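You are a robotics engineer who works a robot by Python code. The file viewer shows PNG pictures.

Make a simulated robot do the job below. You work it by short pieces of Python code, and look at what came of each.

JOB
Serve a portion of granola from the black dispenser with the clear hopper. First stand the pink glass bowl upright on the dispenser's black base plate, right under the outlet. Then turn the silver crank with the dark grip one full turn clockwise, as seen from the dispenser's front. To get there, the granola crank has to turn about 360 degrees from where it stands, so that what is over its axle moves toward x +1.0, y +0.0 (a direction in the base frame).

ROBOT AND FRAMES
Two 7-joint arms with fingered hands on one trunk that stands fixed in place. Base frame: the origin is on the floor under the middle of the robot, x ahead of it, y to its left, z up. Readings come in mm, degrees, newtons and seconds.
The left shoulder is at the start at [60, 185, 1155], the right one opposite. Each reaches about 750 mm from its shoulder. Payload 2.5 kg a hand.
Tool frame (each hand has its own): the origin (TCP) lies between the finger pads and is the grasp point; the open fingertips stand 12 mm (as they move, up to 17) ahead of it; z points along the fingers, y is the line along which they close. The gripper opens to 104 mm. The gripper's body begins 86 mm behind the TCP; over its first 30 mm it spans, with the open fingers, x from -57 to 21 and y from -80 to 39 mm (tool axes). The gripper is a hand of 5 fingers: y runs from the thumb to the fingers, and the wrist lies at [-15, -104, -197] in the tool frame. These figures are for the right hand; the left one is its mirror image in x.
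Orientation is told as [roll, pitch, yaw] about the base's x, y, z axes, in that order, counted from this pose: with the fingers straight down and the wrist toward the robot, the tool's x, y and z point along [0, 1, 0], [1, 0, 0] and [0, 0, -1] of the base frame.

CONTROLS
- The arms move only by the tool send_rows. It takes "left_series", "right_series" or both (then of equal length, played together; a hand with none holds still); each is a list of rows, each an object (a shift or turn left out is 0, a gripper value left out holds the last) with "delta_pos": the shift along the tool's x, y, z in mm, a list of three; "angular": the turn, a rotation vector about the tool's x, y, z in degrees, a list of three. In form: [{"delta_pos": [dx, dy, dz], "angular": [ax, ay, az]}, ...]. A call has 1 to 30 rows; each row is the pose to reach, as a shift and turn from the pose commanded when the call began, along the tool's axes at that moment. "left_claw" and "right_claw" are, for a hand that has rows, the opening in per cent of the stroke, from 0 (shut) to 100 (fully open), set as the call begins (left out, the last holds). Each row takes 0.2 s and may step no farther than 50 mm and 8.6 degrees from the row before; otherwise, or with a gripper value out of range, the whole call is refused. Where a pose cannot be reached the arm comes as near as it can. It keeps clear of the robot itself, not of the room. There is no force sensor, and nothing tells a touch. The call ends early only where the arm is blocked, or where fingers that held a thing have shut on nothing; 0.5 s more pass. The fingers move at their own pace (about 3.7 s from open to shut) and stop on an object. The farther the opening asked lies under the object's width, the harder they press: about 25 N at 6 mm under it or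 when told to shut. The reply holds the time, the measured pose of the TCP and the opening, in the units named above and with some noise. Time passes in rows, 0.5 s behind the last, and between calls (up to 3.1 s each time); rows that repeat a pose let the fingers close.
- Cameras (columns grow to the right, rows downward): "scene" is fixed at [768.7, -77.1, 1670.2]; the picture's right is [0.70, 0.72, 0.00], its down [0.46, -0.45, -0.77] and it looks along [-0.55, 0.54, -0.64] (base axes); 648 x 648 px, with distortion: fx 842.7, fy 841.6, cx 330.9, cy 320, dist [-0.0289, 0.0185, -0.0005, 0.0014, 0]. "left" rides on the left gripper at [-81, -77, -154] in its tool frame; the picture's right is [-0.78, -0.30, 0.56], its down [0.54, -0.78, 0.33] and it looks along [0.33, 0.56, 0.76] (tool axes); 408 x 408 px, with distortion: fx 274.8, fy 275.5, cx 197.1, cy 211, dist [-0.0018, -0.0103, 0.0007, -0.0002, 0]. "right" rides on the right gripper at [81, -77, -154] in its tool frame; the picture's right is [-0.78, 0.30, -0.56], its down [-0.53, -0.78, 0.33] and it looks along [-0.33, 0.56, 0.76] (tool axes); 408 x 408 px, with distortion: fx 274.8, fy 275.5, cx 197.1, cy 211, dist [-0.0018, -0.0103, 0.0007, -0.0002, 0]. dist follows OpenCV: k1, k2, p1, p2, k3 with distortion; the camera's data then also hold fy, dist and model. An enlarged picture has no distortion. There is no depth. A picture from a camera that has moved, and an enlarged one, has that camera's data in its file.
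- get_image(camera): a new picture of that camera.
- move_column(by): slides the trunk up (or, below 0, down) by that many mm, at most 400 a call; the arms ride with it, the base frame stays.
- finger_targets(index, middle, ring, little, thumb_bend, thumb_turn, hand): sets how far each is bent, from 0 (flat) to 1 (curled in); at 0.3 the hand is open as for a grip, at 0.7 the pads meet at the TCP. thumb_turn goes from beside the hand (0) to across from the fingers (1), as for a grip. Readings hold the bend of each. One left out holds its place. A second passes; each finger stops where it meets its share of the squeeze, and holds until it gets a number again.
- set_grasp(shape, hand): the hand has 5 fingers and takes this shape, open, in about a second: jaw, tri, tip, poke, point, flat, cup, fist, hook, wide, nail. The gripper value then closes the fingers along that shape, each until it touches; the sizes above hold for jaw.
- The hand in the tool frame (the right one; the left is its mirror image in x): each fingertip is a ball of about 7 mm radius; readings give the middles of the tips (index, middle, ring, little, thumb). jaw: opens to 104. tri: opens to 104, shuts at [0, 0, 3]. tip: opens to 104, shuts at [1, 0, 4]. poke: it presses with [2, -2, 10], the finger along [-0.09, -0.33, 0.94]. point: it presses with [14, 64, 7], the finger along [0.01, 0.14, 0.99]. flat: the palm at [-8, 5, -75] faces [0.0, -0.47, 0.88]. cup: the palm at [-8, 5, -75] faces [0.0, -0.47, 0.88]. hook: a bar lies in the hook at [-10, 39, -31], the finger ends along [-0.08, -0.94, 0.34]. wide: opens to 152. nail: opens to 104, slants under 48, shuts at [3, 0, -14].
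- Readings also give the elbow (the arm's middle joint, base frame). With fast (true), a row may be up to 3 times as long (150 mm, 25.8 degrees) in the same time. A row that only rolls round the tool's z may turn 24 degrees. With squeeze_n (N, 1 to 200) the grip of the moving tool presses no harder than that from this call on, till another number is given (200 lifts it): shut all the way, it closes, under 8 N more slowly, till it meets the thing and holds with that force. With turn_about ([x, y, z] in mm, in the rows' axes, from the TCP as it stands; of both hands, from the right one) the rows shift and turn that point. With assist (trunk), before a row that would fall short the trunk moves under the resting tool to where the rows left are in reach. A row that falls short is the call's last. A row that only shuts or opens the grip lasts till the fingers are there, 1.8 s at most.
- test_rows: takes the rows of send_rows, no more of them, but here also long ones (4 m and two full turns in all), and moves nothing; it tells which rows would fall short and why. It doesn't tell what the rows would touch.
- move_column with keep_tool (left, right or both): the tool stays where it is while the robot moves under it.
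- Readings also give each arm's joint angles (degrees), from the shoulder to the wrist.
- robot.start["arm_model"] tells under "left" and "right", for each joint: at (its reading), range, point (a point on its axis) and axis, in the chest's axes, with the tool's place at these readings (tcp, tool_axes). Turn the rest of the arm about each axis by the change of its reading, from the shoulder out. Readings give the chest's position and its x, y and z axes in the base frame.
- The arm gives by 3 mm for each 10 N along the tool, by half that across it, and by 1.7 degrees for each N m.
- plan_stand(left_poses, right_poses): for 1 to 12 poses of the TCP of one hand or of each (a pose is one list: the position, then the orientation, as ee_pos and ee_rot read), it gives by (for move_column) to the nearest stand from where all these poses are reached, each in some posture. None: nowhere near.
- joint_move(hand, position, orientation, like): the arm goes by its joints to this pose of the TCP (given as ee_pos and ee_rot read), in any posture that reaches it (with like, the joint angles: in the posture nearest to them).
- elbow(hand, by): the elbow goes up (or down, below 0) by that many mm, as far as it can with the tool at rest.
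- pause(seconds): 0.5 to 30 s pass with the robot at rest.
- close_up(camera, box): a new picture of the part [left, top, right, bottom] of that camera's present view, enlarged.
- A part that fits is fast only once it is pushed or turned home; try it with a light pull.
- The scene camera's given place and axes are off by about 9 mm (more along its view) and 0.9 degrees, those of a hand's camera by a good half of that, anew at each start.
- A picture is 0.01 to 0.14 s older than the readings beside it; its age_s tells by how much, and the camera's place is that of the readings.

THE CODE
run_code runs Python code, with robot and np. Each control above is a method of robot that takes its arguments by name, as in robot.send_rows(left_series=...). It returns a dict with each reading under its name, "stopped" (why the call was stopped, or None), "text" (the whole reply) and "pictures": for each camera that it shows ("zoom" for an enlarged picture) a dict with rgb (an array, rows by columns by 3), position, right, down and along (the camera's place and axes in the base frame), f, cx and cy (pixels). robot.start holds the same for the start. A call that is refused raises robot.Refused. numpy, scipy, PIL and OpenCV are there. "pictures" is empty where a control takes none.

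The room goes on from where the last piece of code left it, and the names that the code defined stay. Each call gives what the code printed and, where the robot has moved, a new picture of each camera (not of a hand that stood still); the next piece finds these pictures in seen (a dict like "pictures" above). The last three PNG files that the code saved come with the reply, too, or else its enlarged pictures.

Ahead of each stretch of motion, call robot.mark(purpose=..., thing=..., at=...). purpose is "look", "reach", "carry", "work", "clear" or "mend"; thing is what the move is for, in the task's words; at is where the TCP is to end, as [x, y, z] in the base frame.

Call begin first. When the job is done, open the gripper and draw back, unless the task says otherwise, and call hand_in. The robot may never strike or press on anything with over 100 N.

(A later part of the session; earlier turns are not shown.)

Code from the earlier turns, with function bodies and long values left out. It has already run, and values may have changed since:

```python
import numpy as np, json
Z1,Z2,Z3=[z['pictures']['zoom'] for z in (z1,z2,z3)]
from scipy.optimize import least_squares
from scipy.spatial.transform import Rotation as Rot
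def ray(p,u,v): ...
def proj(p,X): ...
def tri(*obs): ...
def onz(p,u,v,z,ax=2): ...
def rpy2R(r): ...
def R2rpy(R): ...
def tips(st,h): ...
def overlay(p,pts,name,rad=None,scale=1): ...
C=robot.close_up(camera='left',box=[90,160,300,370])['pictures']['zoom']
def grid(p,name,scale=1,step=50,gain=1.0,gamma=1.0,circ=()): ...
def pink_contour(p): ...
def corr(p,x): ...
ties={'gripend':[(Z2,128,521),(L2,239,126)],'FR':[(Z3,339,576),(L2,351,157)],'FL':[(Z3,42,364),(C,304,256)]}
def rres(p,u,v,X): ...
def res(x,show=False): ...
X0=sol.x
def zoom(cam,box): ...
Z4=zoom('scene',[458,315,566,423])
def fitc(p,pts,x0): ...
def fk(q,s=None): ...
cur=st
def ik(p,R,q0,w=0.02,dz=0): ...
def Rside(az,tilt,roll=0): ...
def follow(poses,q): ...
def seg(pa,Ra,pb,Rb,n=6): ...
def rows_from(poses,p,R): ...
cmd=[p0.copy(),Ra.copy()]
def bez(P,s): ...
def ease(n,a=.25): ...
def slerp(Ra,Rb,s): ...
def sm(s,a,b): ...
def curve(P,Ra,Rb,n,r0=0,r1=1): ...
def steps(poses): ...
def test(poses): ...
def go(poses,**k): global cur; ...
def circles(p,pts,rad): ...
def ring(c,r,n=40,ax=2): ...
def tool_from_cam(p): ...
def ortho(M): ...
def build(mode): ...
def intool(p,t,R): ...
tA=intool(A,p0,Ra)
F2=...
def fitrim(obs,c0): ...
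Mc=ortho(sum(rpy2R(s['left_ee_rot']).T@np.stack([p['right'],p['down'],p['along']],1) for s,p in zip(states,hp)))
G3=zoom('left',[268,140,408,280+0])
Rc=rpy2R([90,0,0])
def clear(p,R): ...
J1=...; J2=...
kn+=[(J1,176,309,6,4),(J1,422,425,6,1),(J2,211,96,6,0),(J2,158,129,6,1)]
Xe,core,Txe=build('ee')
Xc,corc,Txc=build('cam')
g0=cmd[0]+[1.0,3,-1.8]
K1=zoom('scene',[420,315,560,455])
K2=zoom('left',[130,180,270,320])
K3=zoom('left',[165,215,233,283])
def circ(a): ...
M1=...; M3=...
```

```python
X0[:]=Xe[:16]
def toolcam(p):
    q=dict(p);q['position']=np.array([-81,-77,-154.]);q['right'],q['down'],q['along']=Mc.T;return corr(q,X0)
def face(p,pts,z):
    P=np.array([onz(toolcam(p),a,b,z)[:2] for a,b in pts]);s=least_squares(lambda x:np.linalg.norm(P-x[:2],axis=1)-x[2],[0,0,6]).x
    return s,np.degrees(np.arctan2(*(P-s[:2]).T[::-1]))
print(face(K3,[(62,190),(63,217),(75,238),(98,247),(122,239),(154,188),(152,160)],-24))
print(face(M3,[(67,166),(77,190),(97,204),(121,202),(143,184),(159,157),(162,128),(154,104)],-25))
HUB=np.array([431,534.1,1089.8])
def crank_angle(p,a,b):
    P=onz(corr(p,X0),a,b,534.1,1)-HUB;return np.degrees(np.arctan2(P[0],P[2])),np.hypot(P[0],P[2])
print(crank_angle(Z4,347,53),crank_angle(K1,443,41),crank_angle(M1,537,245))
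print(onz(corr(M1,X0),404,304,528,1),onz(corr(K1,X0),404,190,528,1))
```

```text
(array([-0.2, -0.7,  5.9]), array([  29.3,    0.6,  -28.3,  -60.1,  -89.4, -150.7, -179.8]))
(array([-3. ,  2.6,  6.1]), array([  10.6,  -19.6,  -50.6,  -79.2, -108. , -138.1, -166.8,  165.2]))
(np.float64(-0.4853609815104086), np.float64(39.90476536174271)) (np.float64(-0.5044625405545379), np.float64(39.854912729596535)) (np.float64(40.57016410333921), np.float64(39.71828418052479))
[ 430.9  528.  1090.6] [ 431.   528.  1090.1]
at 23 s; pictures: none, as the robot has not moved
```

```python
HC=np.array([432.4,499,1089.3])
def cp(a,rho,g=(0,0),dy=0):
    R=Rc@Rot.from_euler('z',rho,degrees=True).as_matrix()
    return (HC+np.array([-40*np.sin(np.radians(a)),dy,-40*np.cos(np.radians(a))])-R@[g[0],g[1],0],R)
P=[cp(54+(rho*.5 if rho<48 else rho-24),rho) for rho in range(8,185,8)]
for rho,(q,e) in zip(range(8,185,8),follow(P,np.array(cur['left_joint angles']))): print(rho,q,round(e,1),fk(q)[2][3],fk(q)[2][5])
test(P)
for top in (120,128,136):
    P1=P[:top//8];a1=top+30;lo_=top-(365-a1)
    P2=[cp(a1,r_) for r_ in np.linspace(top,lo_,7)[1:]]+[cp(a1+d,lo_+d) for d in np.linspace(0,365-a1,8)[1:]]
    print(top,lo_);test(P1+P2)
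```

```text
8 [ 104.3   86.4 -118.6  127.7   -2.5  -94.     6. ] 0.0 [  98.8  453.2 1153.4] [ 297.1  301.7 1097.5]
16 [ 106.5   86.4 -116.9  127.6    4.6  -93.9   -3.2] 0.0 [  99.   453.2 1155.4] [ 300.8  301.7 1113.8]
24 [ 108.6   85.7 -115.3  126.8   11.8  -94.6  -11.9] 0.0 [ 102.2  452.7 1158.3] [ 306.6  301.7 1129.3]
32 [ 110.5   84.4 -113.9  125.3   18.7  -96.2  -20.1] 0.0 [ 107.9  451.7 1162.2] [ 314.2  301.7 1143.8]
40 [ 112.1   82.5 -112.8  123.1   25.2  -98.3  -27.7] 0.0 [ 115.6  450.2 1167. ] [ 323.6  301.7 1157. ]
48 [ 113.4   80.3 -112.1  120.4   31.1 -100.7  -34.8] 0.0 [ 124.7  447.9 1172.6] [ 334.6  301.7 1168.7]
56 [ 114.8   77.8 -111.4  117.2   36.6 -103.6  -42. ] 0.0 [ 134.6  444.8 1179.1] [ 346.6  301.7 1181.6]
64 [ 115.8   75.  -111.1  113.5   41.4 -106.5  -48.8] 0.0 [ 145.7  440.8 1186. ] [ 360.3  301.7 1192.6]
72 [ 116.5   71.8 -111.1  109.3   45.7 -109.4  -55.3] 0.0 [ 157.6  435.6 1193.1] [ 375.4  301.7 1201.7]
80 [ 116.9   68.6 -111.5  104.6   49.3 -112.1  -61.8] 0.0 [ 170.   429.4 1200. ] [ 391.6  301.7 1208.5]
88 [ 117.    65.1 -112.1   99.7   52.2 -114.7  -68.2] 0.0 [ 182.9  422.  1206.4] [ 408.5  301.7 1213.1]
96 [ 121.1   60.6 -119.2   94.5   57.5 -115.   -73.2] 0.0 [ 195.   411.4 1222. ] [ 426.   301.7 1215.2]
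104 [ 123.6   55.7 -125.4   89.    62.6 -115.   -78.6] 0.0 [ 207.8  398.7 1235.9] [ 443.6  301.8 1214.8]
112 [ 124.5   50.7 -130.7   83.4   67.1 -115.   -84.7] 0.0 [ 221.3  384.3 1246.5] [ 460.9  301.8 1212.1]
120 [ 124.3   45.8 -135.5   77.7   71.2 -115.   -91.3] 0.0 [ 235.3  368.6 1253.7] [ 477.8  301.8 1206.9]
128 [ 123.2   40.9 -140.2   72.    75.  -115.   -98.5] 0.0 [ 249.6  351.9 1257.3] [ 493.7  301.8 1199.5]
136 [ 121.4   36.1 -145.    66.2   78.4 -115.  -106.1] 0.0 [ 263.8  334.7 1257.1] [ 508.4  301.8 1189.9]
144 [ 118.1   32.8 -147.    59.8   78.8 -115.  -114.7] 7.4 [ 276.8  321.9 1248.5] [ 522.3  304.5 1178.9]
152 [ 113.2   30.2 -147.    51.8   76.7 -115.  -124.7] 18.8 [ 289.5  311.1 1232.5] [ 536.6  309.7 1166.4]
160 [  90.5   14.7 -147.     2.    70.4 -114.8 -157.1] 23.2 [ 327.1  242.8 1139. ] [ 572.7  313.6 1149.6]
168 [  88.6   14.5 -147.     2.    66.6 -115.  -163.5] 17.9 [ 326.7  241.8 1130.5] [ 572.8  311.5 1133.1]
176 [  86.7   14.3 -147.     2.    62.7 -115.  -169.9] 14.0 [ 325.9  241.  1121.7] [ 572.2  310.  1116. ]
184 [  85.7   15.4 -147.     5.7   59.4 -115.  -172. ] 17.0 [ 324.3  245.8 1117.3] [ 570.6  310.8 1093.8]
(np.float64(5.58051789953015), np.float64(8.00000000000002)) left hand would fall short: row 18, 19, 20, 21, 22, 23 (row 18: joint 3, 6 at its end (1 is at the shoulder); short by 2.0 mm and 4.0 degrees; another posture of the arm reaches the last pose; with assist the robot looks for a place from which the rows are in reach)
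left fingertips at the last pose, as now bent (base frame): [[436.0, 503.0, 1136.0], [440.0, 500.0, 1114.0], [455.0, 432.0, 1096.0], [456.0, 428.0, 1085.0], [464.0, 499.0, 1118.0]]
120 -95
(np.float64(21.186792127082313), np.float64(35.83333333333335)) every row is in reach
left fingertips at the last pose, as now bent (base frame): [[408.0, 503.0, 1041.0], [430.0, 500.0, 1034.0], [451.0, 432.0, 1040.0], [462.0, 428.0, 1036.0], [436.0, 499.0, 1058.0]]
128 -79
(np.float64(20.416375141091454), np.float64(34.50000000000001)) every row is in reach
left fingertips at the last pose, as now bent (base frame): [[407.0, 503.0, 1044.0], [427.0, 500.0, 1034.0], [450.0, 432.0, 1037.0], [459.0, 428.0, 1032.0], [437.0, 499.0, 1057.0]]
136 -63
(np.float64(19.64392741813203), np.float64(33.166666666666686)) every row is in reach
left fingertips at the last pose, as now bent (base frame): [[406.0, 503.0, 1046.0], [425.0, 500.0, 1034.0], [448.0, 432.0, 1034.0], [457.0, 428.0, 1027.0], [438.0, 499.0, 1055.0]]
at 23 s; pictures: scene
```

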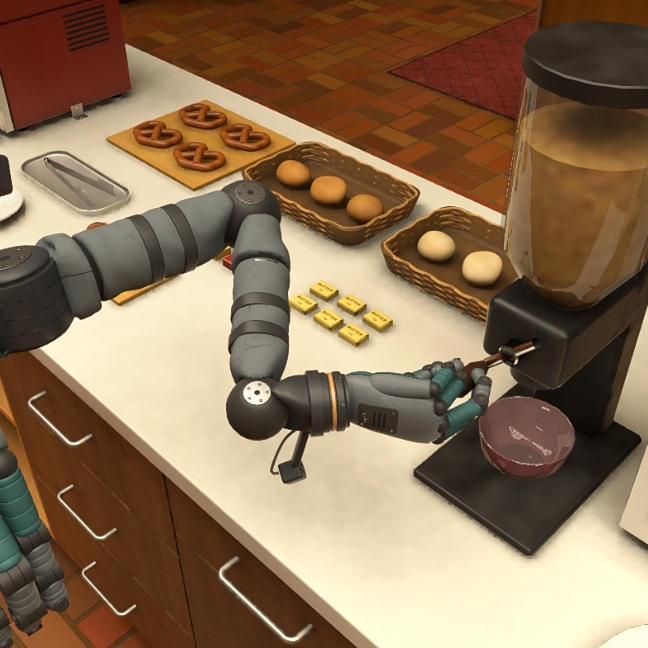

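```python
rhos=128*ease(18,.12)
P=[cp(r_+54-22*sm(r_,-10,50),r_,np.array([-1,.7])*sm(r_,0,50)) for r_ in rhos]
if test(P):
    robot.mark(purpose='work',thing='silver crank with the dark grip',at=P[-1][0].tolist())
    r=go(P);s9=cur
    N1=zoom('scene',[420,280,600,460]);N3=zoom('left',[130,180,270,320])
    grid(N3,'b.png',2,gamma=.6);grid(N1,'c.png',1,gamma=.7);print(tool_from_cam(N3)[0])
```

```text
(np.float64(5.457658679429323), np.float64(7.914987174789314)) every row is in reach
left fingertips at the last pose, as now bent (base frame): [[398.0, 503.0, 1121.0], [418.0, 500.0, 1111.0], [440.0, 432.0, 1114.0], [450.0, 428.0, 1109.0], [428.0, 499.0, 1134.0]]
stopped None
aim [ 419.9  499.  1126.8] [ -90.   52. -180.]
time: 27.5
left_ee_pos: [423.4, 498.2, 1120.3]
left_ee_rot: [-88.9, 52.3, -179.8]
left_opening: 7.6
left_shape: tri
left_bend: [0.63, 0.73, 1.0, 1.0, 0.66, 1.0]
left_fingertips: [[-9.5, 14.3, 4.9], [9.0, 1.0, -0.4], [25.9, -3.0, -65.9], [36.7, -6.3, -69.6], [5.6, -9.0, 1.3]]
left_joint angles: [123.4, 41.5, -139.2, 73.6, 74.8, -115.3, -97.4]
left_elbow: [245.8, 354.3, 1256.7]
left joints allow a turn about the tool's z of: [10.0, -180.0]
trunk travel left (down, up): [-710.0, 140.0]
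chest position: [10.1, 3.6, 1155.3]
chest axes: [[1.0, -0.0005, -0.0076], [0.0005, 1.0, -0.0035], [0.0076, 0.0035, 1.0]]
[ 424.2  497.5 1118.8]
at 28 s; pictures: scene, left, b.png, c.png
```

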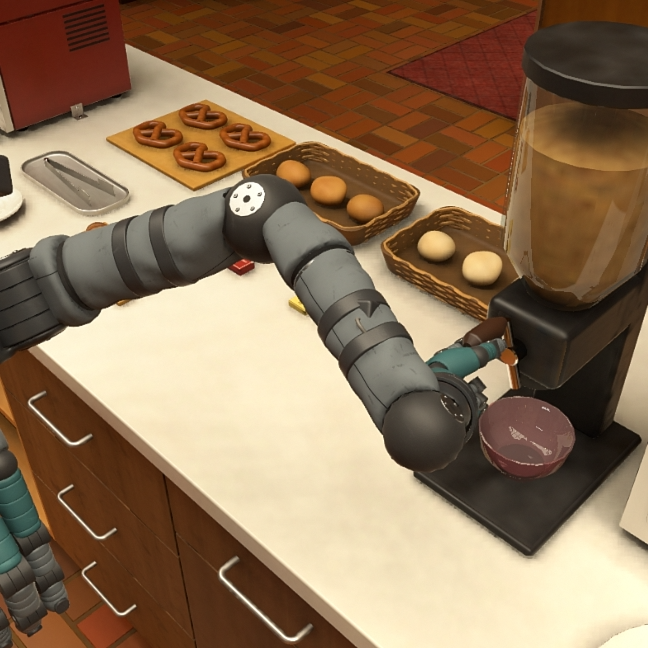

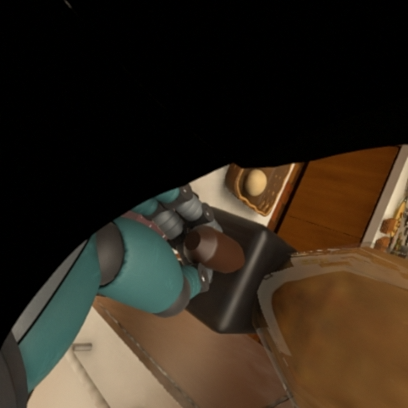

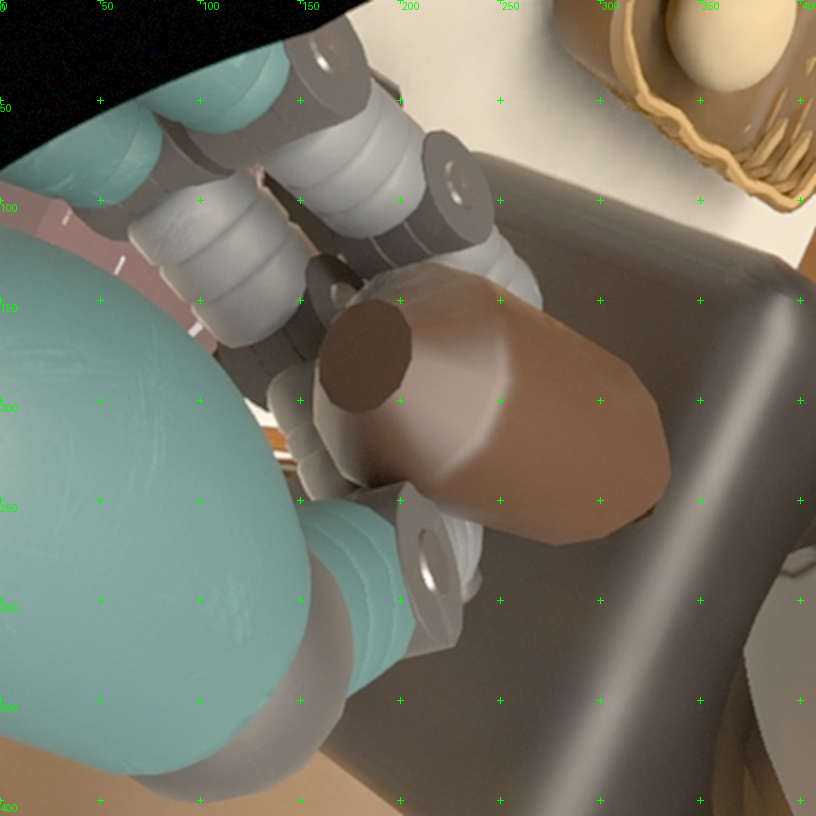

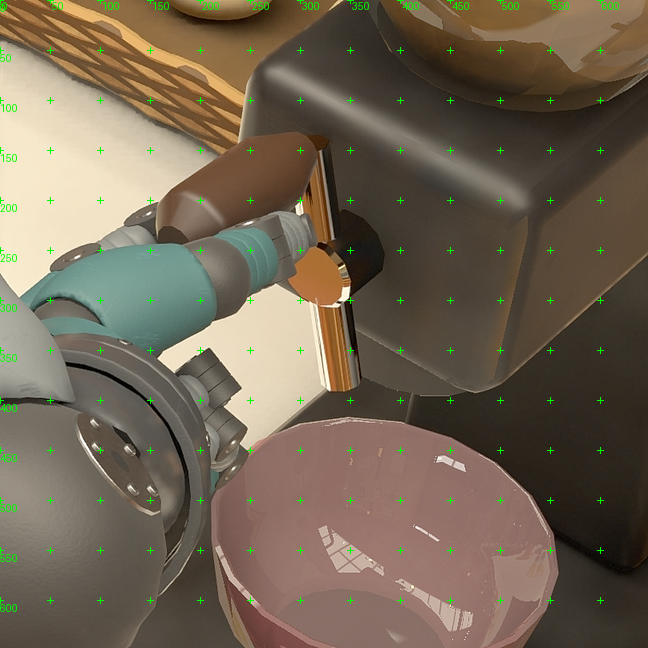

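```python
N2=zoom('scene',[455,300,563,408]);grid(N2,'a.png',2,gamma=.7)
print(face(N3,[(160,178),(164,196),(180,206),(199,193),(206,172),(198,153),(180,151)],-26)[0])
def camdist(q):
    p,R,J=fk(q);c=p+R@[-81,-77,-154];a,b=J[4],J[5];t=np.clip((c-a)@(b-a)/((b-a)@(b-a)),0,1);return np.linalg.norm(c-a-t*(b-a))
qn=np.array(cur['left_joint angles']);print('now',camdist(qn))
seq=[(160,r_) for r_ in np.linspace(128,-115,10)[1:]]+[(160+d,-115+d) for d in np.linspace(0,225,16)[1:]]
P=[cp(*s_) for s_ in seq]
for s_,(q,e) in zip(seq,follow(P,qn)): print(np.array(s_),q,round(e,1),round(camdist(q)),fk(q)[2][3])
test(P)
```

```text
[-8.9 -2.3  5.8]
now 17.302997714836735
[160. 101.] [ 130.4   51.1 -135.    86.7   68.4 -109.1  -75.9] 0.0 26 [ 214.8  387.6 1259.8]
[160.  74.] [ 135.2   61.9 -131.9  101.2   56.7 -103.1  -55.2] 0.0 60 [ 176.6  417.3 1244. ]
[160.  47.] [ 136.7   72.6 -130.7  114.3   39.7  -98.2  -35.2] 0.0 87 [ 142.9  439.3 1214.3]
[160.  20.] [ 134.2   81.  -132.   123.6   18.1  -94.2  -13.2] 0.0 105 [ 117.9  450.6 1183.9]
[160.  -7.] [ 127.9   83.7 -135.8  126.4   -5.4  -95.1   14.2] 0.0 109 [ 111.   453.  1169.5]
[160. -34.] [ 117.7   78.3 -137.8  121.8  -22.1 -106.2   44.7] 0.0 109 [ 134.8  447.9 1172.4]
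[160. -61.] [  70.6   74.1  -91.7  111.3  -40.7 -115.    60.6] 0.1 109 [ 155.2  440.3 1122.3]
[160. -88.] [  39.9   60.3  -51.2   97.7  -62.6 -115.    72.8] 0.0 109 [ 171.2  412.9 1049. ]
[ 160. -115.] [  37.9   44.5  -34.1   83.3  -77.8 -115.    92.4] 0.0 109 [ 202.9  367.4 1005.8]
[ 175. -100.] [  35.8   48.7  -36.3   88.4  -74.6 -109.8   79.8] 0.0 109 [ 189.4  381.  1011.5]
[190. -85.] [  34.1   52.9  -38.    93.7  -69.6 -104.6   67.7] 0.0 109 [ 176.9  394.  1019.9]
[205. -70.] [ 33.   57.1 -39.2  98.8 -62.8 -99.6  55.6] 0.0 109 [ 165.9  405.8 1030.5]
[220. -55.] [ 32.8  61.  -40.  103.5 -54.4 -95.3  43.5] 0.0 109 [ 157.   415.8 1042.6]
[235. -40.] [ 33.4  64.3 -40.6 107.4 -44.6 -91.6  30.9] 0.0 109 [ 150.7  423.8 1055. ]
[250. -25.] [ 35.1  66.9 -41.1 110.3 -33.7 -89.1  17.7] 0.0 109 [ 147.4  429.3 1066.3]
[265. -10.] [ 37.8  68.5 -41.5 111.9 -22.4 -88.    3.7] 0.0 109 [ 147.4  432.4 1075.2]
[280.   5.] [ 41.3  68.8 -42.  112.2 -11.3 -88.9 -10.9] 0.0 107 [ 151.   433.  1081.1]
[295.  20.] [ 45.3  68.  -42.6 111.   -1.2 -91.9 -25.6] 0.0 98 [ 158.4  431.4 1084.4]
[310.  35.] [ 49.6  66.3 -43.8 108.5   7.  -96.8 -39.7] 0.0 83 [ 169.1  427.7 1086.2]
[325.  50.] [  53.9   63.9  -45.5  104.9   13.2 -103.1  -53. ] 0.0 63 [ 181.9  422.3 1087.7]
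[340.  65.] [  58.1   61.3  -47.9  100.5   17.4 -110.   -65.3] 0.0 40 [ 195.5  415.8 1089.9]
[355.  80.] [  69.9   61.3  -62.4   95.4   26.5 -115.   -71.9] 0.0 27 [ 207.   414.4 1112.5]
[370.  95.] [  93.2   60.4  -94.3   90.2   43.9 -115.   -73.1] 0.0 25 [ 218.4  410.9 1160.4]
[385. 110.] [ 106.3   55.1 -115.5   84.9   57.1 -115.   -78.9] 0.0 16 [ 232.8  397.3 1192.6]
(np.float64(10.442095377604264), np.float64(27.00000000000001)) left hand would fall short: row 7, 8, 9, 10, 11, 12, 13, 14 (row 7: joint 3, 6 at its end (1 is at the shoulder); short by 1.0 mm and 161.0 degrees; another posture of the arm reaches the last pose; with assist the robot looks for a place from which the rows are in reach)
left fingertips at the last pose, as now bent (base frame): [[400.0, 503.0, 1042.0], [422.0, 497.0, 1049.0], [439.0, 432.0, 1048.0], [450.0, 428.0, 1046.0], [423.0, 499.0, 1059.0]]
at 28 s; pictures: scene, a.png
```

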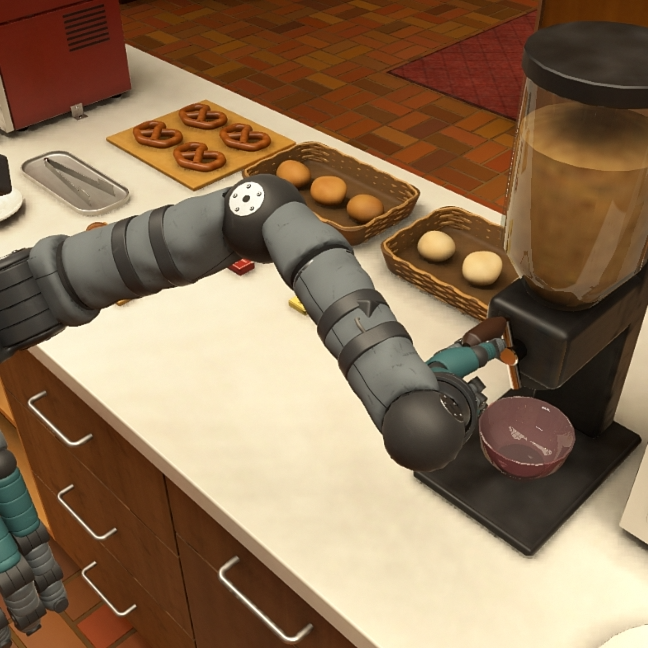

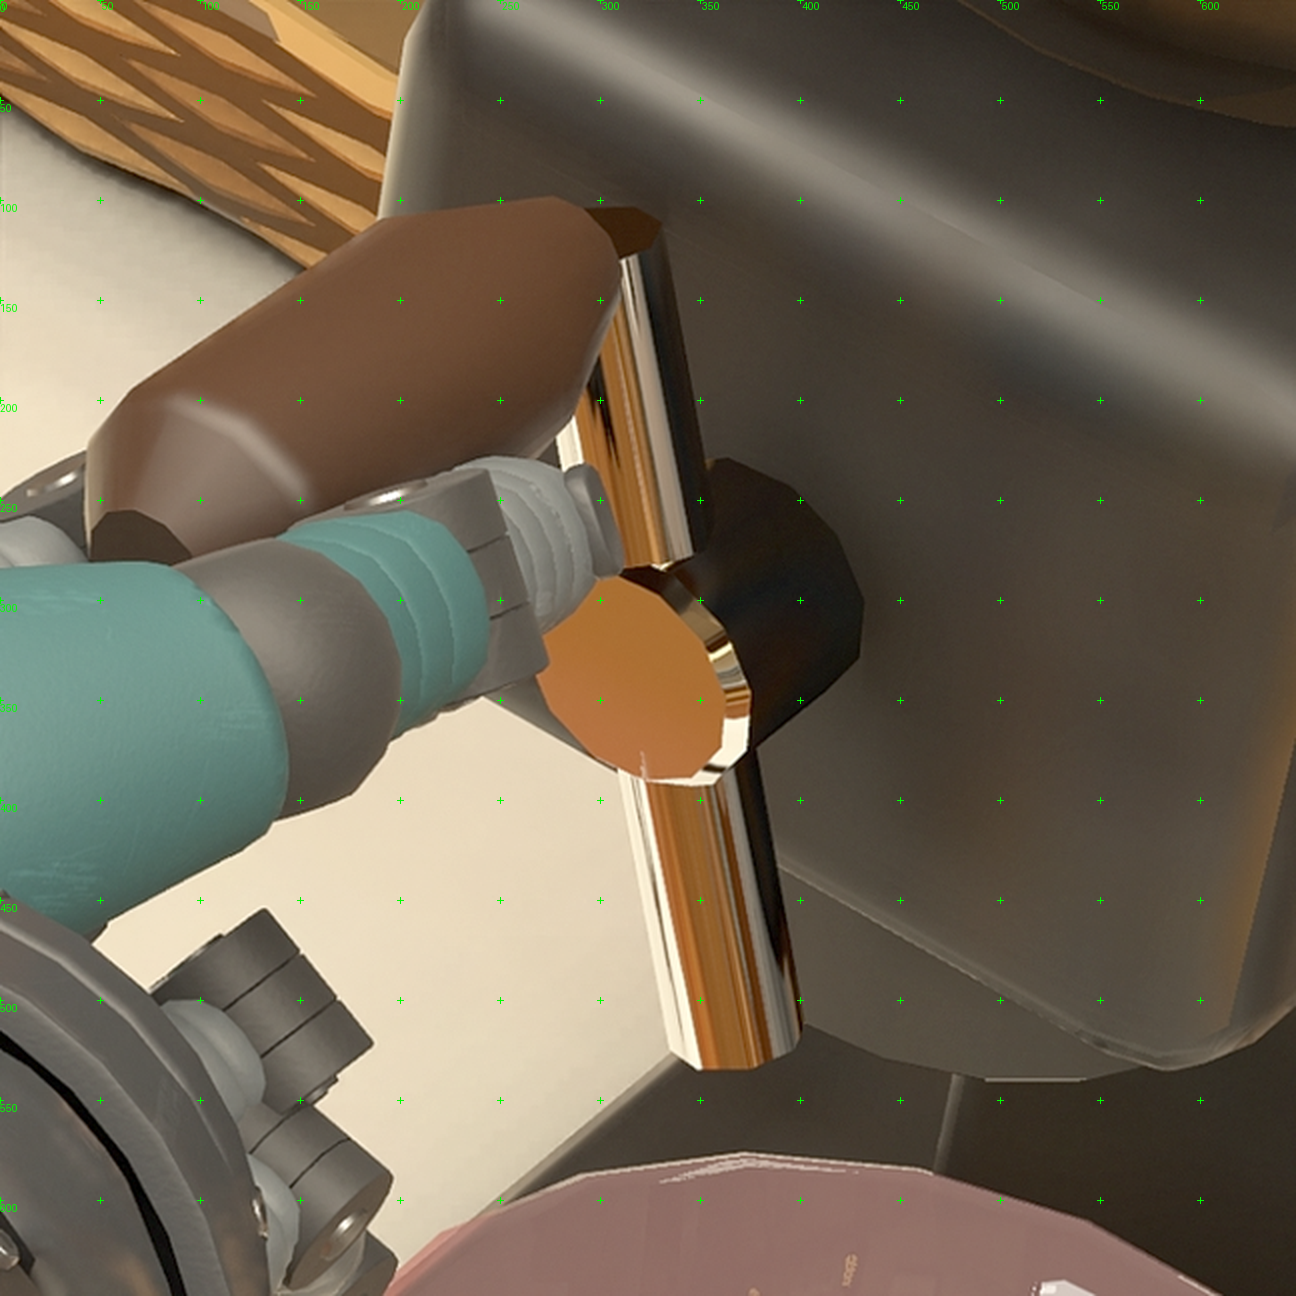

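```python
print('crank',crank_angle(N2,368,521),crank_angle(N2,299,116),onz(corr(N2,X0),313,338,528,1))
print('IP open',tri((tA,69,267),(toolcam(C),275,327)))
ipx=tri((tA,69,267),(toolcam(C),275,327))[0][0]
print('IP 52',onz(toolcam(J2),273,373,ipx,0),'MCP open',onz(tA,120,162,0,0))
print('warmer corner',onz(corr(Z3,X0),572,510,855))
def push(a,rho,ty,beta=17,d=18,dy=0):
    R=Rc@Rot.from_euler('z',rho,degrees=True).as_matrix();A_=np.radians(a);B_=np.radians(a+beta)
    G=HC+[-40*np.sin(A_),dy,-40*np.cos(A_)];T=G-d*np.array([-np.cos(B_),0,np.sin(B_)])
    return (T-R@[0,ty,0],R)
for rho in (0,20,40,55):
    P=[cp(160,r_) for r_ in np.linspace(128,rho,6)[1:]]+[push(a,rho,-55) for a in np.linspace(160,370,8)]
    o=follow(P,qn);print(rho,[(round(q[5]),round(q[6]),round(camdist(q))) for q,e in o[5:]]);test(P)
```

```text
crank (np.float64(160.72646610987636), np.float64(41.02939380186571)) (np.float64(-19.670125551076612), np.float64(40.57356631878729)) [ 430.8  528.  1089.6]
IP open (array([-10.1, -53.9, -18.5]), [np.float64(0.2), np.float64(0.2)])
IP 52 [-10.1 -43.3 -19.6] MCP open [  0.  -46.9 -45.2]
warmer corner [569.4 613.5 855. ]
0 [(-92, 12, 109), (-90, 12, 109), (-87, 15, 109), (-85, 18, 109), (-84, 22, 109), (-85, 26, 109), (-87, 29, 109), (-90, 30, 109)]
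(np.float64(37.03665105251748), np.float64(25.600000000000005)) every row is in reach
left fingertips at the last pose, as now bent (base frame): [[509.0, 503.0, 1033.0], [495.0, 497.0, 1051.0], [490.0, 432.0, 1068.0], [488.0, 428.0, 1079.0], [485.0, 499.0, 1049.0]]
20 [(-90, -6, 108), (-88, -6, 108), (-85, -4, 109), (-82, -2, 109), (-81, 2, 109), (-81, 6, 109), (-82, 9, 109), (-85, 11, 109)]
(np.float64(39.06917442388773), np.float64(21.600000000000023)) every row is in reach
left fingertips at the last pose, as now bent (base frame): [[502.0, 503.0, 1010.0], [495.0, 497.0, 1031.0], [496.0, 432.0, 1049.0], [498.0, 428.0, 1060.0], [485.0, 499.0, 1033.0]]
40 [(-92, -22, 101), (-90, -23, 101), (-86, -22, 102), (-83, -21, 104), (-81, -18, 106), (-80, -14, 107), (-81, -10, 108), (-83, -8, 108)]
(np.float64(43.59953750665295), np.float64(17.60000000000002)) every row is in reach
left fingertips at the last pose, as now bent (base frame): [[487.0, 503.0, 990.0], [488.0, 497.0, 1013.0], [495.0, 432.0, 1029.0], [500.0, 428.0, 1039.0], [479.0, 499.0, 1018.0]]
55 [(-94, -34, 91), (-92, -35, 91), (-89, -35, 92), (-85, -34, 95), (-83, -32, 98), (-81, -28, 101), (-82, -25, 103), (-84, -22, 104)]
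(np.float64(47.95581150203015), np.float64(14.60000000000001)) every row is in reach
left fingertips at the last pose, as now bent (base frame): [[472.0, 503.0, 979.0], [479.0, 497.0, 1001.0], [490.0, 432.0, 1015.0], [498.0, 428.0, 1023.0], [472.0, 499.0, 1008.0]]
at 28 s; pictures: scene
```

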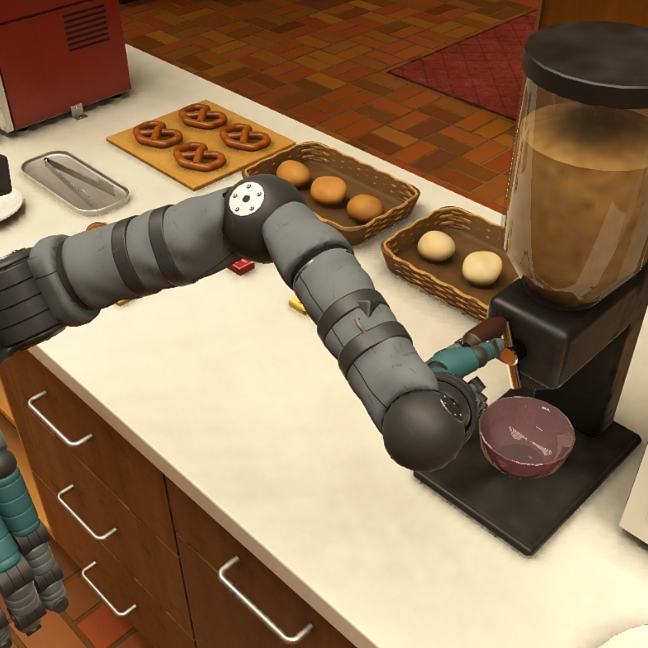

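```python
TY=-50.3;G=cp(160.5,0)[0]
P=[(cmd[0].copy(),cmd[1].copy())]
for s_ in ease(11,.15):
    rho=128-73*s_;R=Rc@Rot.from_euler('z',rho,degrees=True).as_matrix()
    th=np.radians(52+(180-52)*s_);d=50.3-(50.3-25)*s_**1.3
    P.append((G+d*np.array([np.cos(th),0,np.sin(th)])-R@[0,TY,0],R))
print(np.array([(R.T@(G-p))[:2] for p,R in P]).T)
if test(P):
    robot.mark(purpose='reach',thing='silver crank with the dark grip',at=P[-1][0].tolist())
    r=go(P,left_claw=85);s10=cur
    O1=zoom('scene',[420,280,600,460]);O3=zoom('left',[110,230,270,390])
    grid(O3,'b.png',2,gamma=.6);grid(O1,'c.png',2,gamma=.7,circ=circles(O1,tips(cur,'left')[[4]],7));print(tool_from_cam(O3)[0],tips(cur,'left')[4])
```

```text
[[ -0.8   1.9   6.5  10.7  14.3  17.3  19.5  21.   21.7  21.7  20.9  20.5]
 [  0.4  -0.4  -2.4  -5.3  -8.8 -12.7 -17.  -21.4 -25.9 -30.3 -34.4 -36. ]]
(np.float64(8.48179472760878), np.float64(7.491603433262862)) every row is in reach
left fingertips at the last pose, as now bent (base frame): [[422.0, 503.0, 1068.0], [429.0, 497.0, 1090.0], [439.0, 432.0, 1104.0], [447.0, 428.0, 1112.0], [421.0, 499.0, 1097.0]]
stopped None
aim [ 422.9  499.  1085.8] [90. 55. -0.]
time: 32.0
left_ee_pos: [420.9, 497.7, 1085.6]
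left_ee_rot: [90.4, 54.9, 0.2]
left_opening: 86.9
left_shape: tri
left_bend: [0.36, 0.36, 0.95, 0.96, 0.37, 0.98]
left_fingertips: [[-8.4, 50.5, 3.3], [7.7, 51.5, 3.4], [25.2, -6.7, -54.5], [35.8, -8.0, -61.6], [-1.2, -52.5, 2.7]]
left_joint angles: [126.0, 70.0, -127.4, 110.9, 40.5, -97.7, -36.2]
left_elbow: [152.3, 433.1, 1208.0]
left joints allow a turn about the tool's z of: [90.0, -100.0]
trunk travel left (down, up): [-710.0, 140.0]
chest position: [3.8, 0.5, 1156.1]
chest axes: [[1.0, 0.0001, -0.0029], [-0.0001, 1.0, -0.0017], [0.0029, 0.0017, 1.0]]
[ 422.   496.3 1085.2] [ 389.7  500.3 1127.9]
at 32 s; pictures: scene, left, b.png, c.png
```

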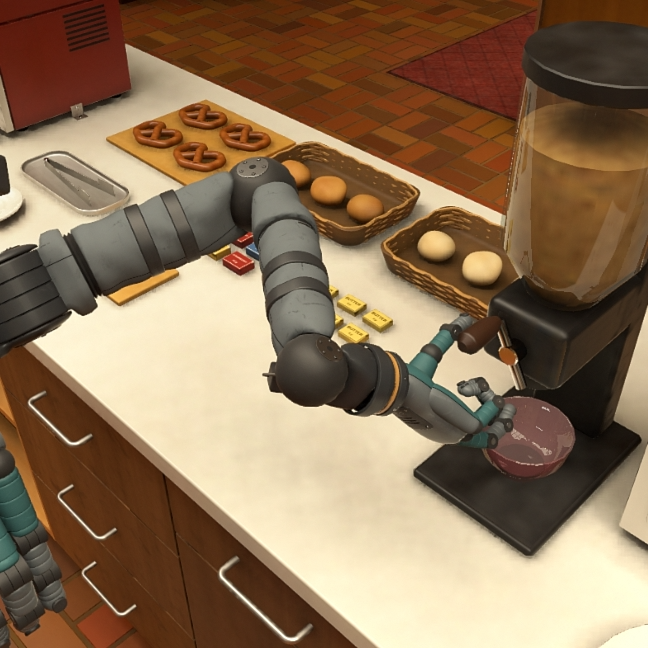

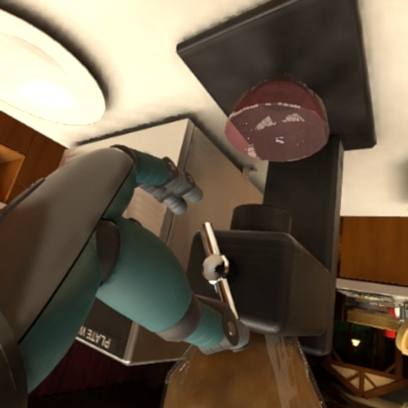

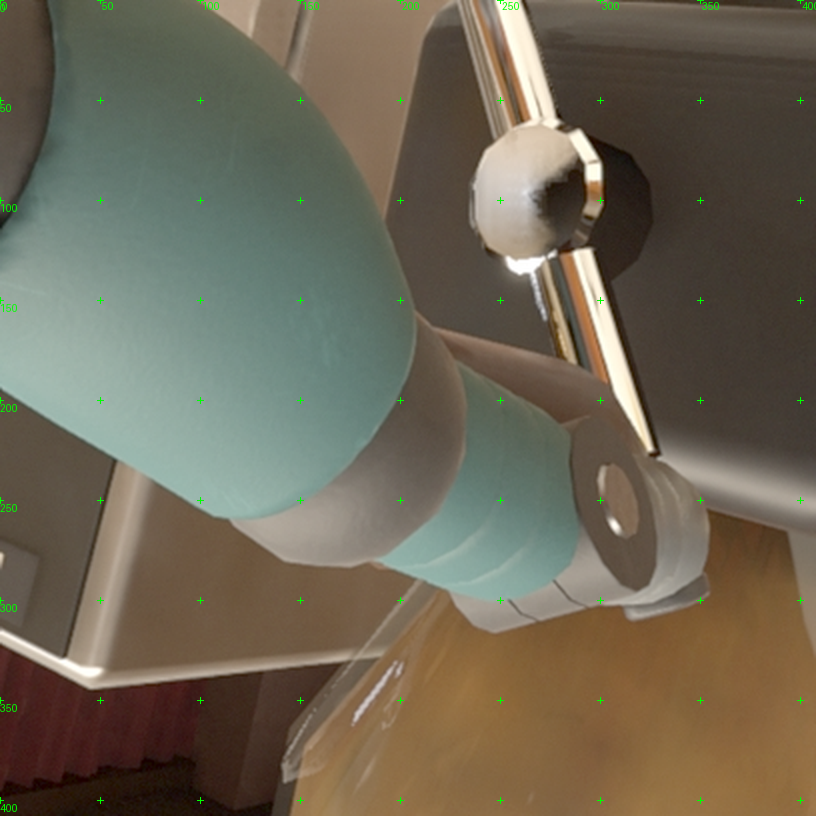

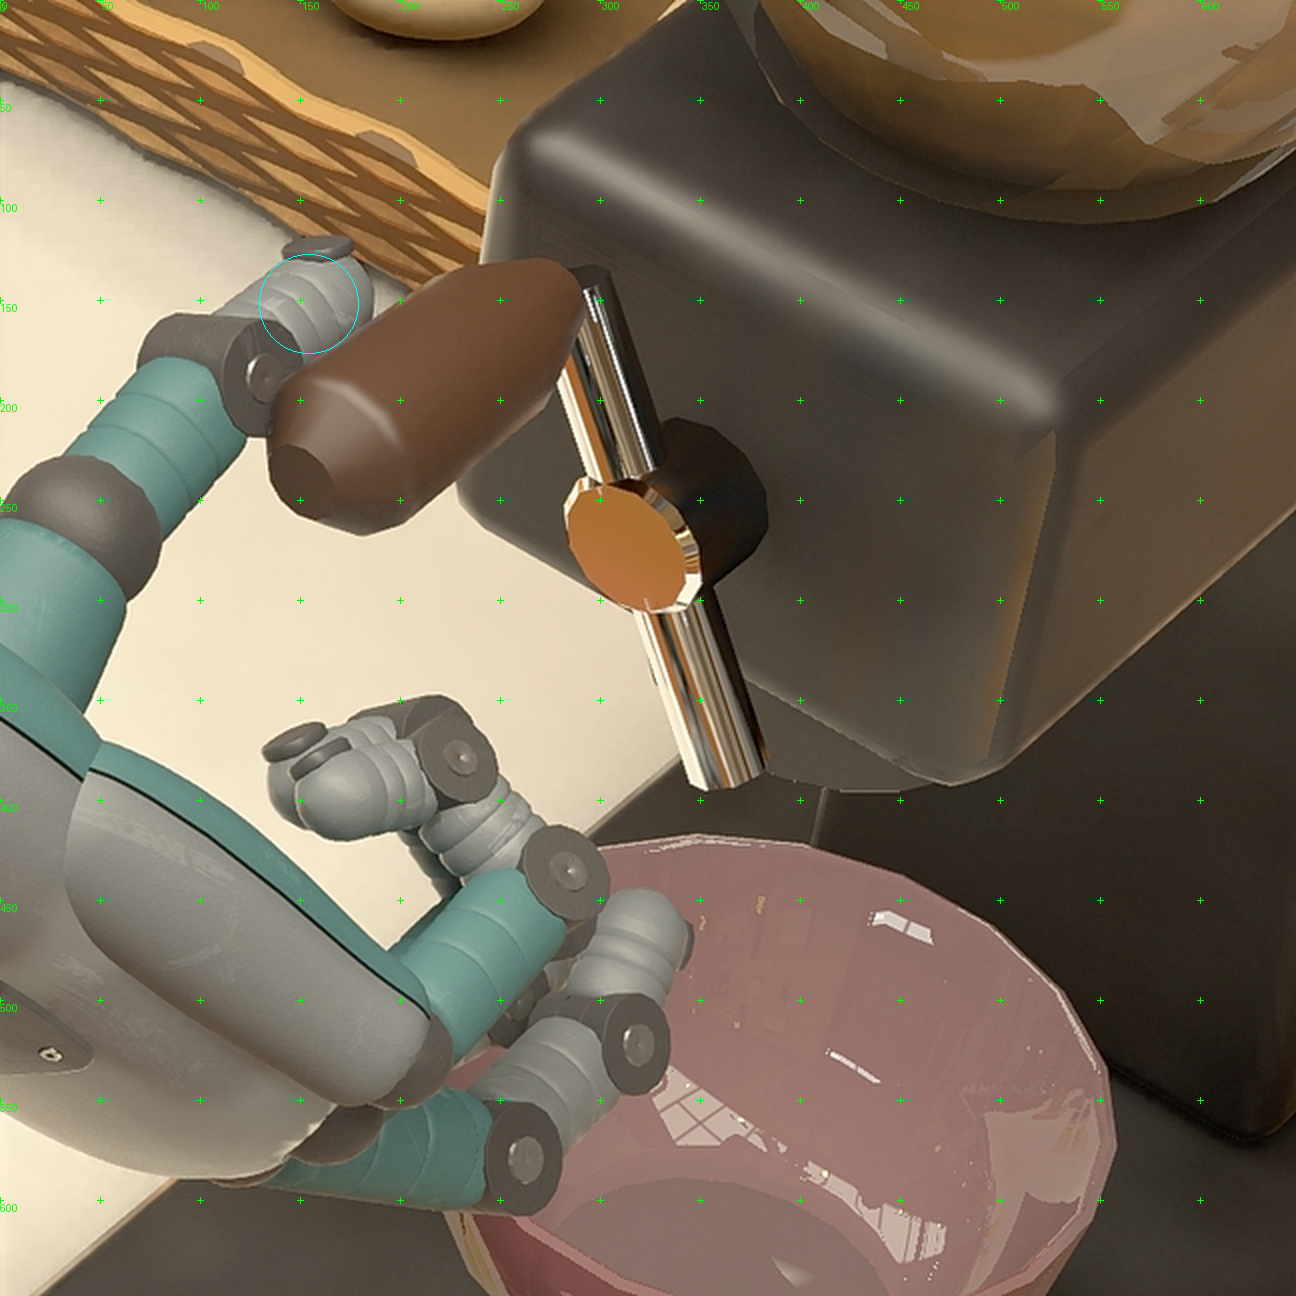

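```python
def grip_angle(p,a,b):
    P=onz(corr(p,X0),a,b,471.8,1)-HUB;return np.degrees(np.arctan2(-P[0],-P[2]))%360,np.hypot(P[0],P[2])
print(grip_angle(O1,151,241))
HC[2]=1090;TY=-51.3
P=[push(a,55,TY,beta=17+6*(1-sm(a,150,185)),d=18.5) for a in 150+130*ease(12,.15)]
if test(P):
    robot.mark(purpose='work',thing='silver crank with the dark grip',at=push(365,55,TY,17,18.5)[0].tolist())
    r=go(P);s11=cur
    Q1=zoom('scene',[440,300,620,480])
    grid(Q1,'c.png',2,gamma=.7,circ=circles(Q1,tips(cur,'left')[[4]],7));print(tips(cur,'left')[4])
```

```text
(np.float64(150.26018509204414), np.float64(40.26537538658908))
(np.float64(10.468348823199447), np.float64(0.0)) every row is in reach
left fingertips at the last pose, as now bent (base frame): [[530.0, 502.0, 1011.0], [543.0, 502.0, 1021.0], [524.0, 443.0, 1078.0], [532.0, 436.0, 1085.0], [476.0, 501.0, 1101.0]]
stopped None
aim [ 509.6  499.  1057.5] [90. 55. -0.]
time: 35.7
left_ee_pos: [509.1, 497.3, 1056.6]
left_ee_rot: [90.4, 55.1, 0.1]
left_opening: 88.1
left_shape: tri
left_bend: [0.36, 0.36, 0.95, 0.96, 0.36, 0.98]
left_fingertips: [[-8.4, 50.5, 3.3], [7.7, 51.5, 3.4], [25.2, -6.7, -54.5], [35.8, -8.0, -61.6], [0.0, -50.7, 3.4]]
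left_joint angles: [112.2, 53.6, -123.9, 85.9, 43.5, -85.6, -34.7]
left_elbow: [223.7, 392.1, 1212.5]
left joints allow a turn about the tool's z of: [60.0, -160.0]
trunk travel left (down, up): [-710.0, 140.0]
chest position: [3.6, 1.1, 1154.7]
chest axes: [[1.0, -0.0001, -0.0039], [0.0001, 1.0, -0.0015], [0.0039, 0.0015, 1.0]]
[ 480.1  500.6 1098.2]
at 36 s; pictures: scene, left, c.png
```

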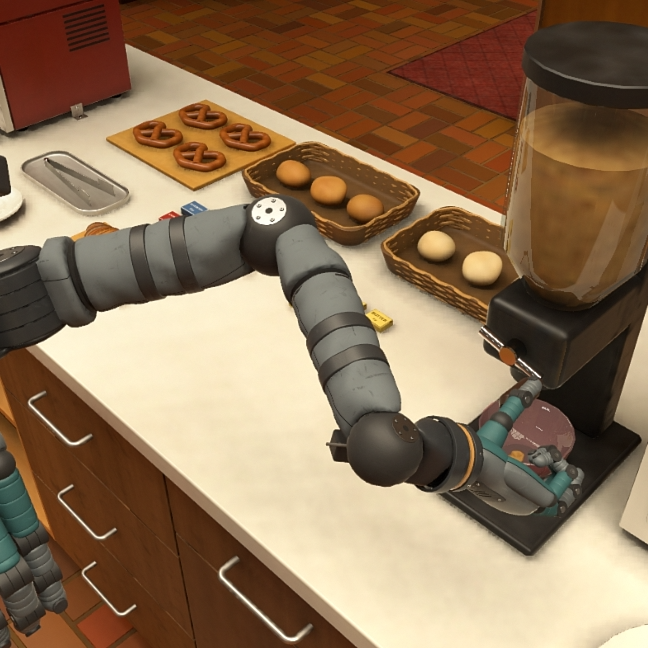

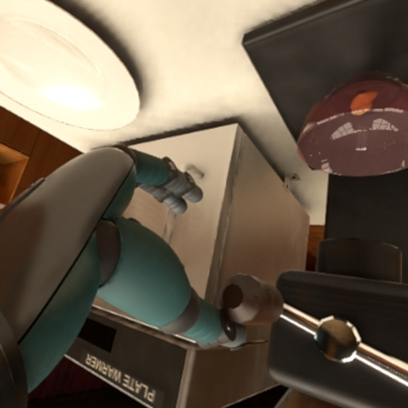

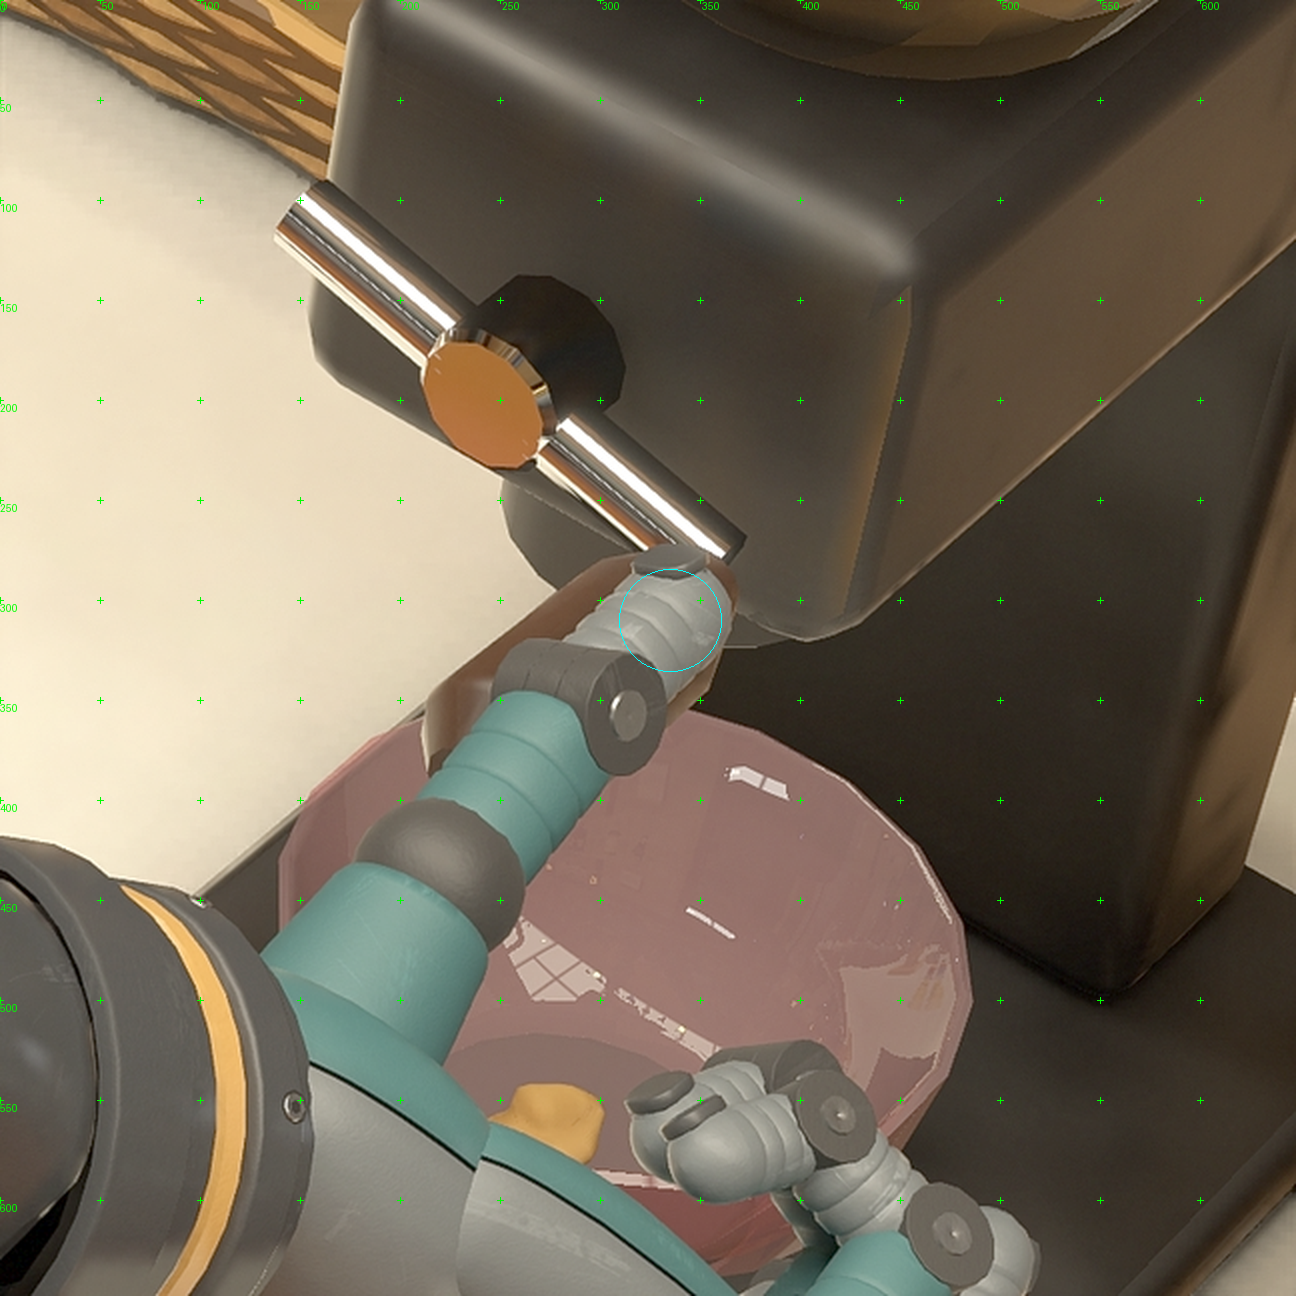

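```python
print(crank_angle(Q1,150,106),crank_angle(Q1,361,284))
P=[push(a,55,TY,beta=17-7*sm(a,280,350),d=18.5) for a in 280+82*ease(8,.2)]
if test(P):
    robot.mark(purpose='work',thing='silver crank with the dark grip',at=P[-1][0].tolist())
    r=go(P);s12=cur
    U1=zoom('scene',[440,300,620,480])
    grid(U1,'c.png',2,gamma=.7);print(proj(corr(U1,X0),onz(corr(Z4,X0),347,53,534.1,1)))
```

```text
(np.float64(-75.68548049466492), np.float64(40.152954546709)) (np.float64(105.60735625934052), np.float64(40.19013422613805))
(np.float64(10.050618611235514), np.float64(0.0)) every row is in reach
left fingertips at the last pose, as now bent (base frame): [[499.0, 502.0, 958.0], [512.0, 502.0, 967.0], [493.0, 443.0, 1024.0], [501.0, 436.0, 1031.0], [447.0, 501.0, 1046.0]]
stopped None
aim [ 478.5  499.  1004.2] [90. 55. -0.]
time: 37.8
left_ee_pos: [476.0, 498.0, 1005.6]
left_ee_rot: [90.6, 55.2, 0.4]
left_opening: 87.3
left_shape: tri
left_bend: [0.36, 0.36, 0.95, 0.96, 0.37, 0.98]
left_fingertips: [[-8.4, 50.5, 3.3], [7.7, 51.5, 3.4], [25.2, -6.7, -54.5], [35.8, -8.0, -61.6], [0.0, -50.7, 3.4]]
left_joint angles: [105.6, 59.4, -122.9, 94.7, 36.8, -87.5, -27.5]
left_elbow: [209.0, 406.3, 1181.2]
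left joints allow a turn about the tool's z of: [80.0, -170.0]
trunk travel left (down, up): [-710.0, 140.0]
chest position: [3.9, 1.0, 1154.4]
chest axes: [[1.0, -0.0002, -0.0041], [0.0002, 1.0, -0.0014], [0.0041, 0.0014, 1.0]]
[[272.3  85.8]]
at 38 s; pictures: scene, left, c.png
```

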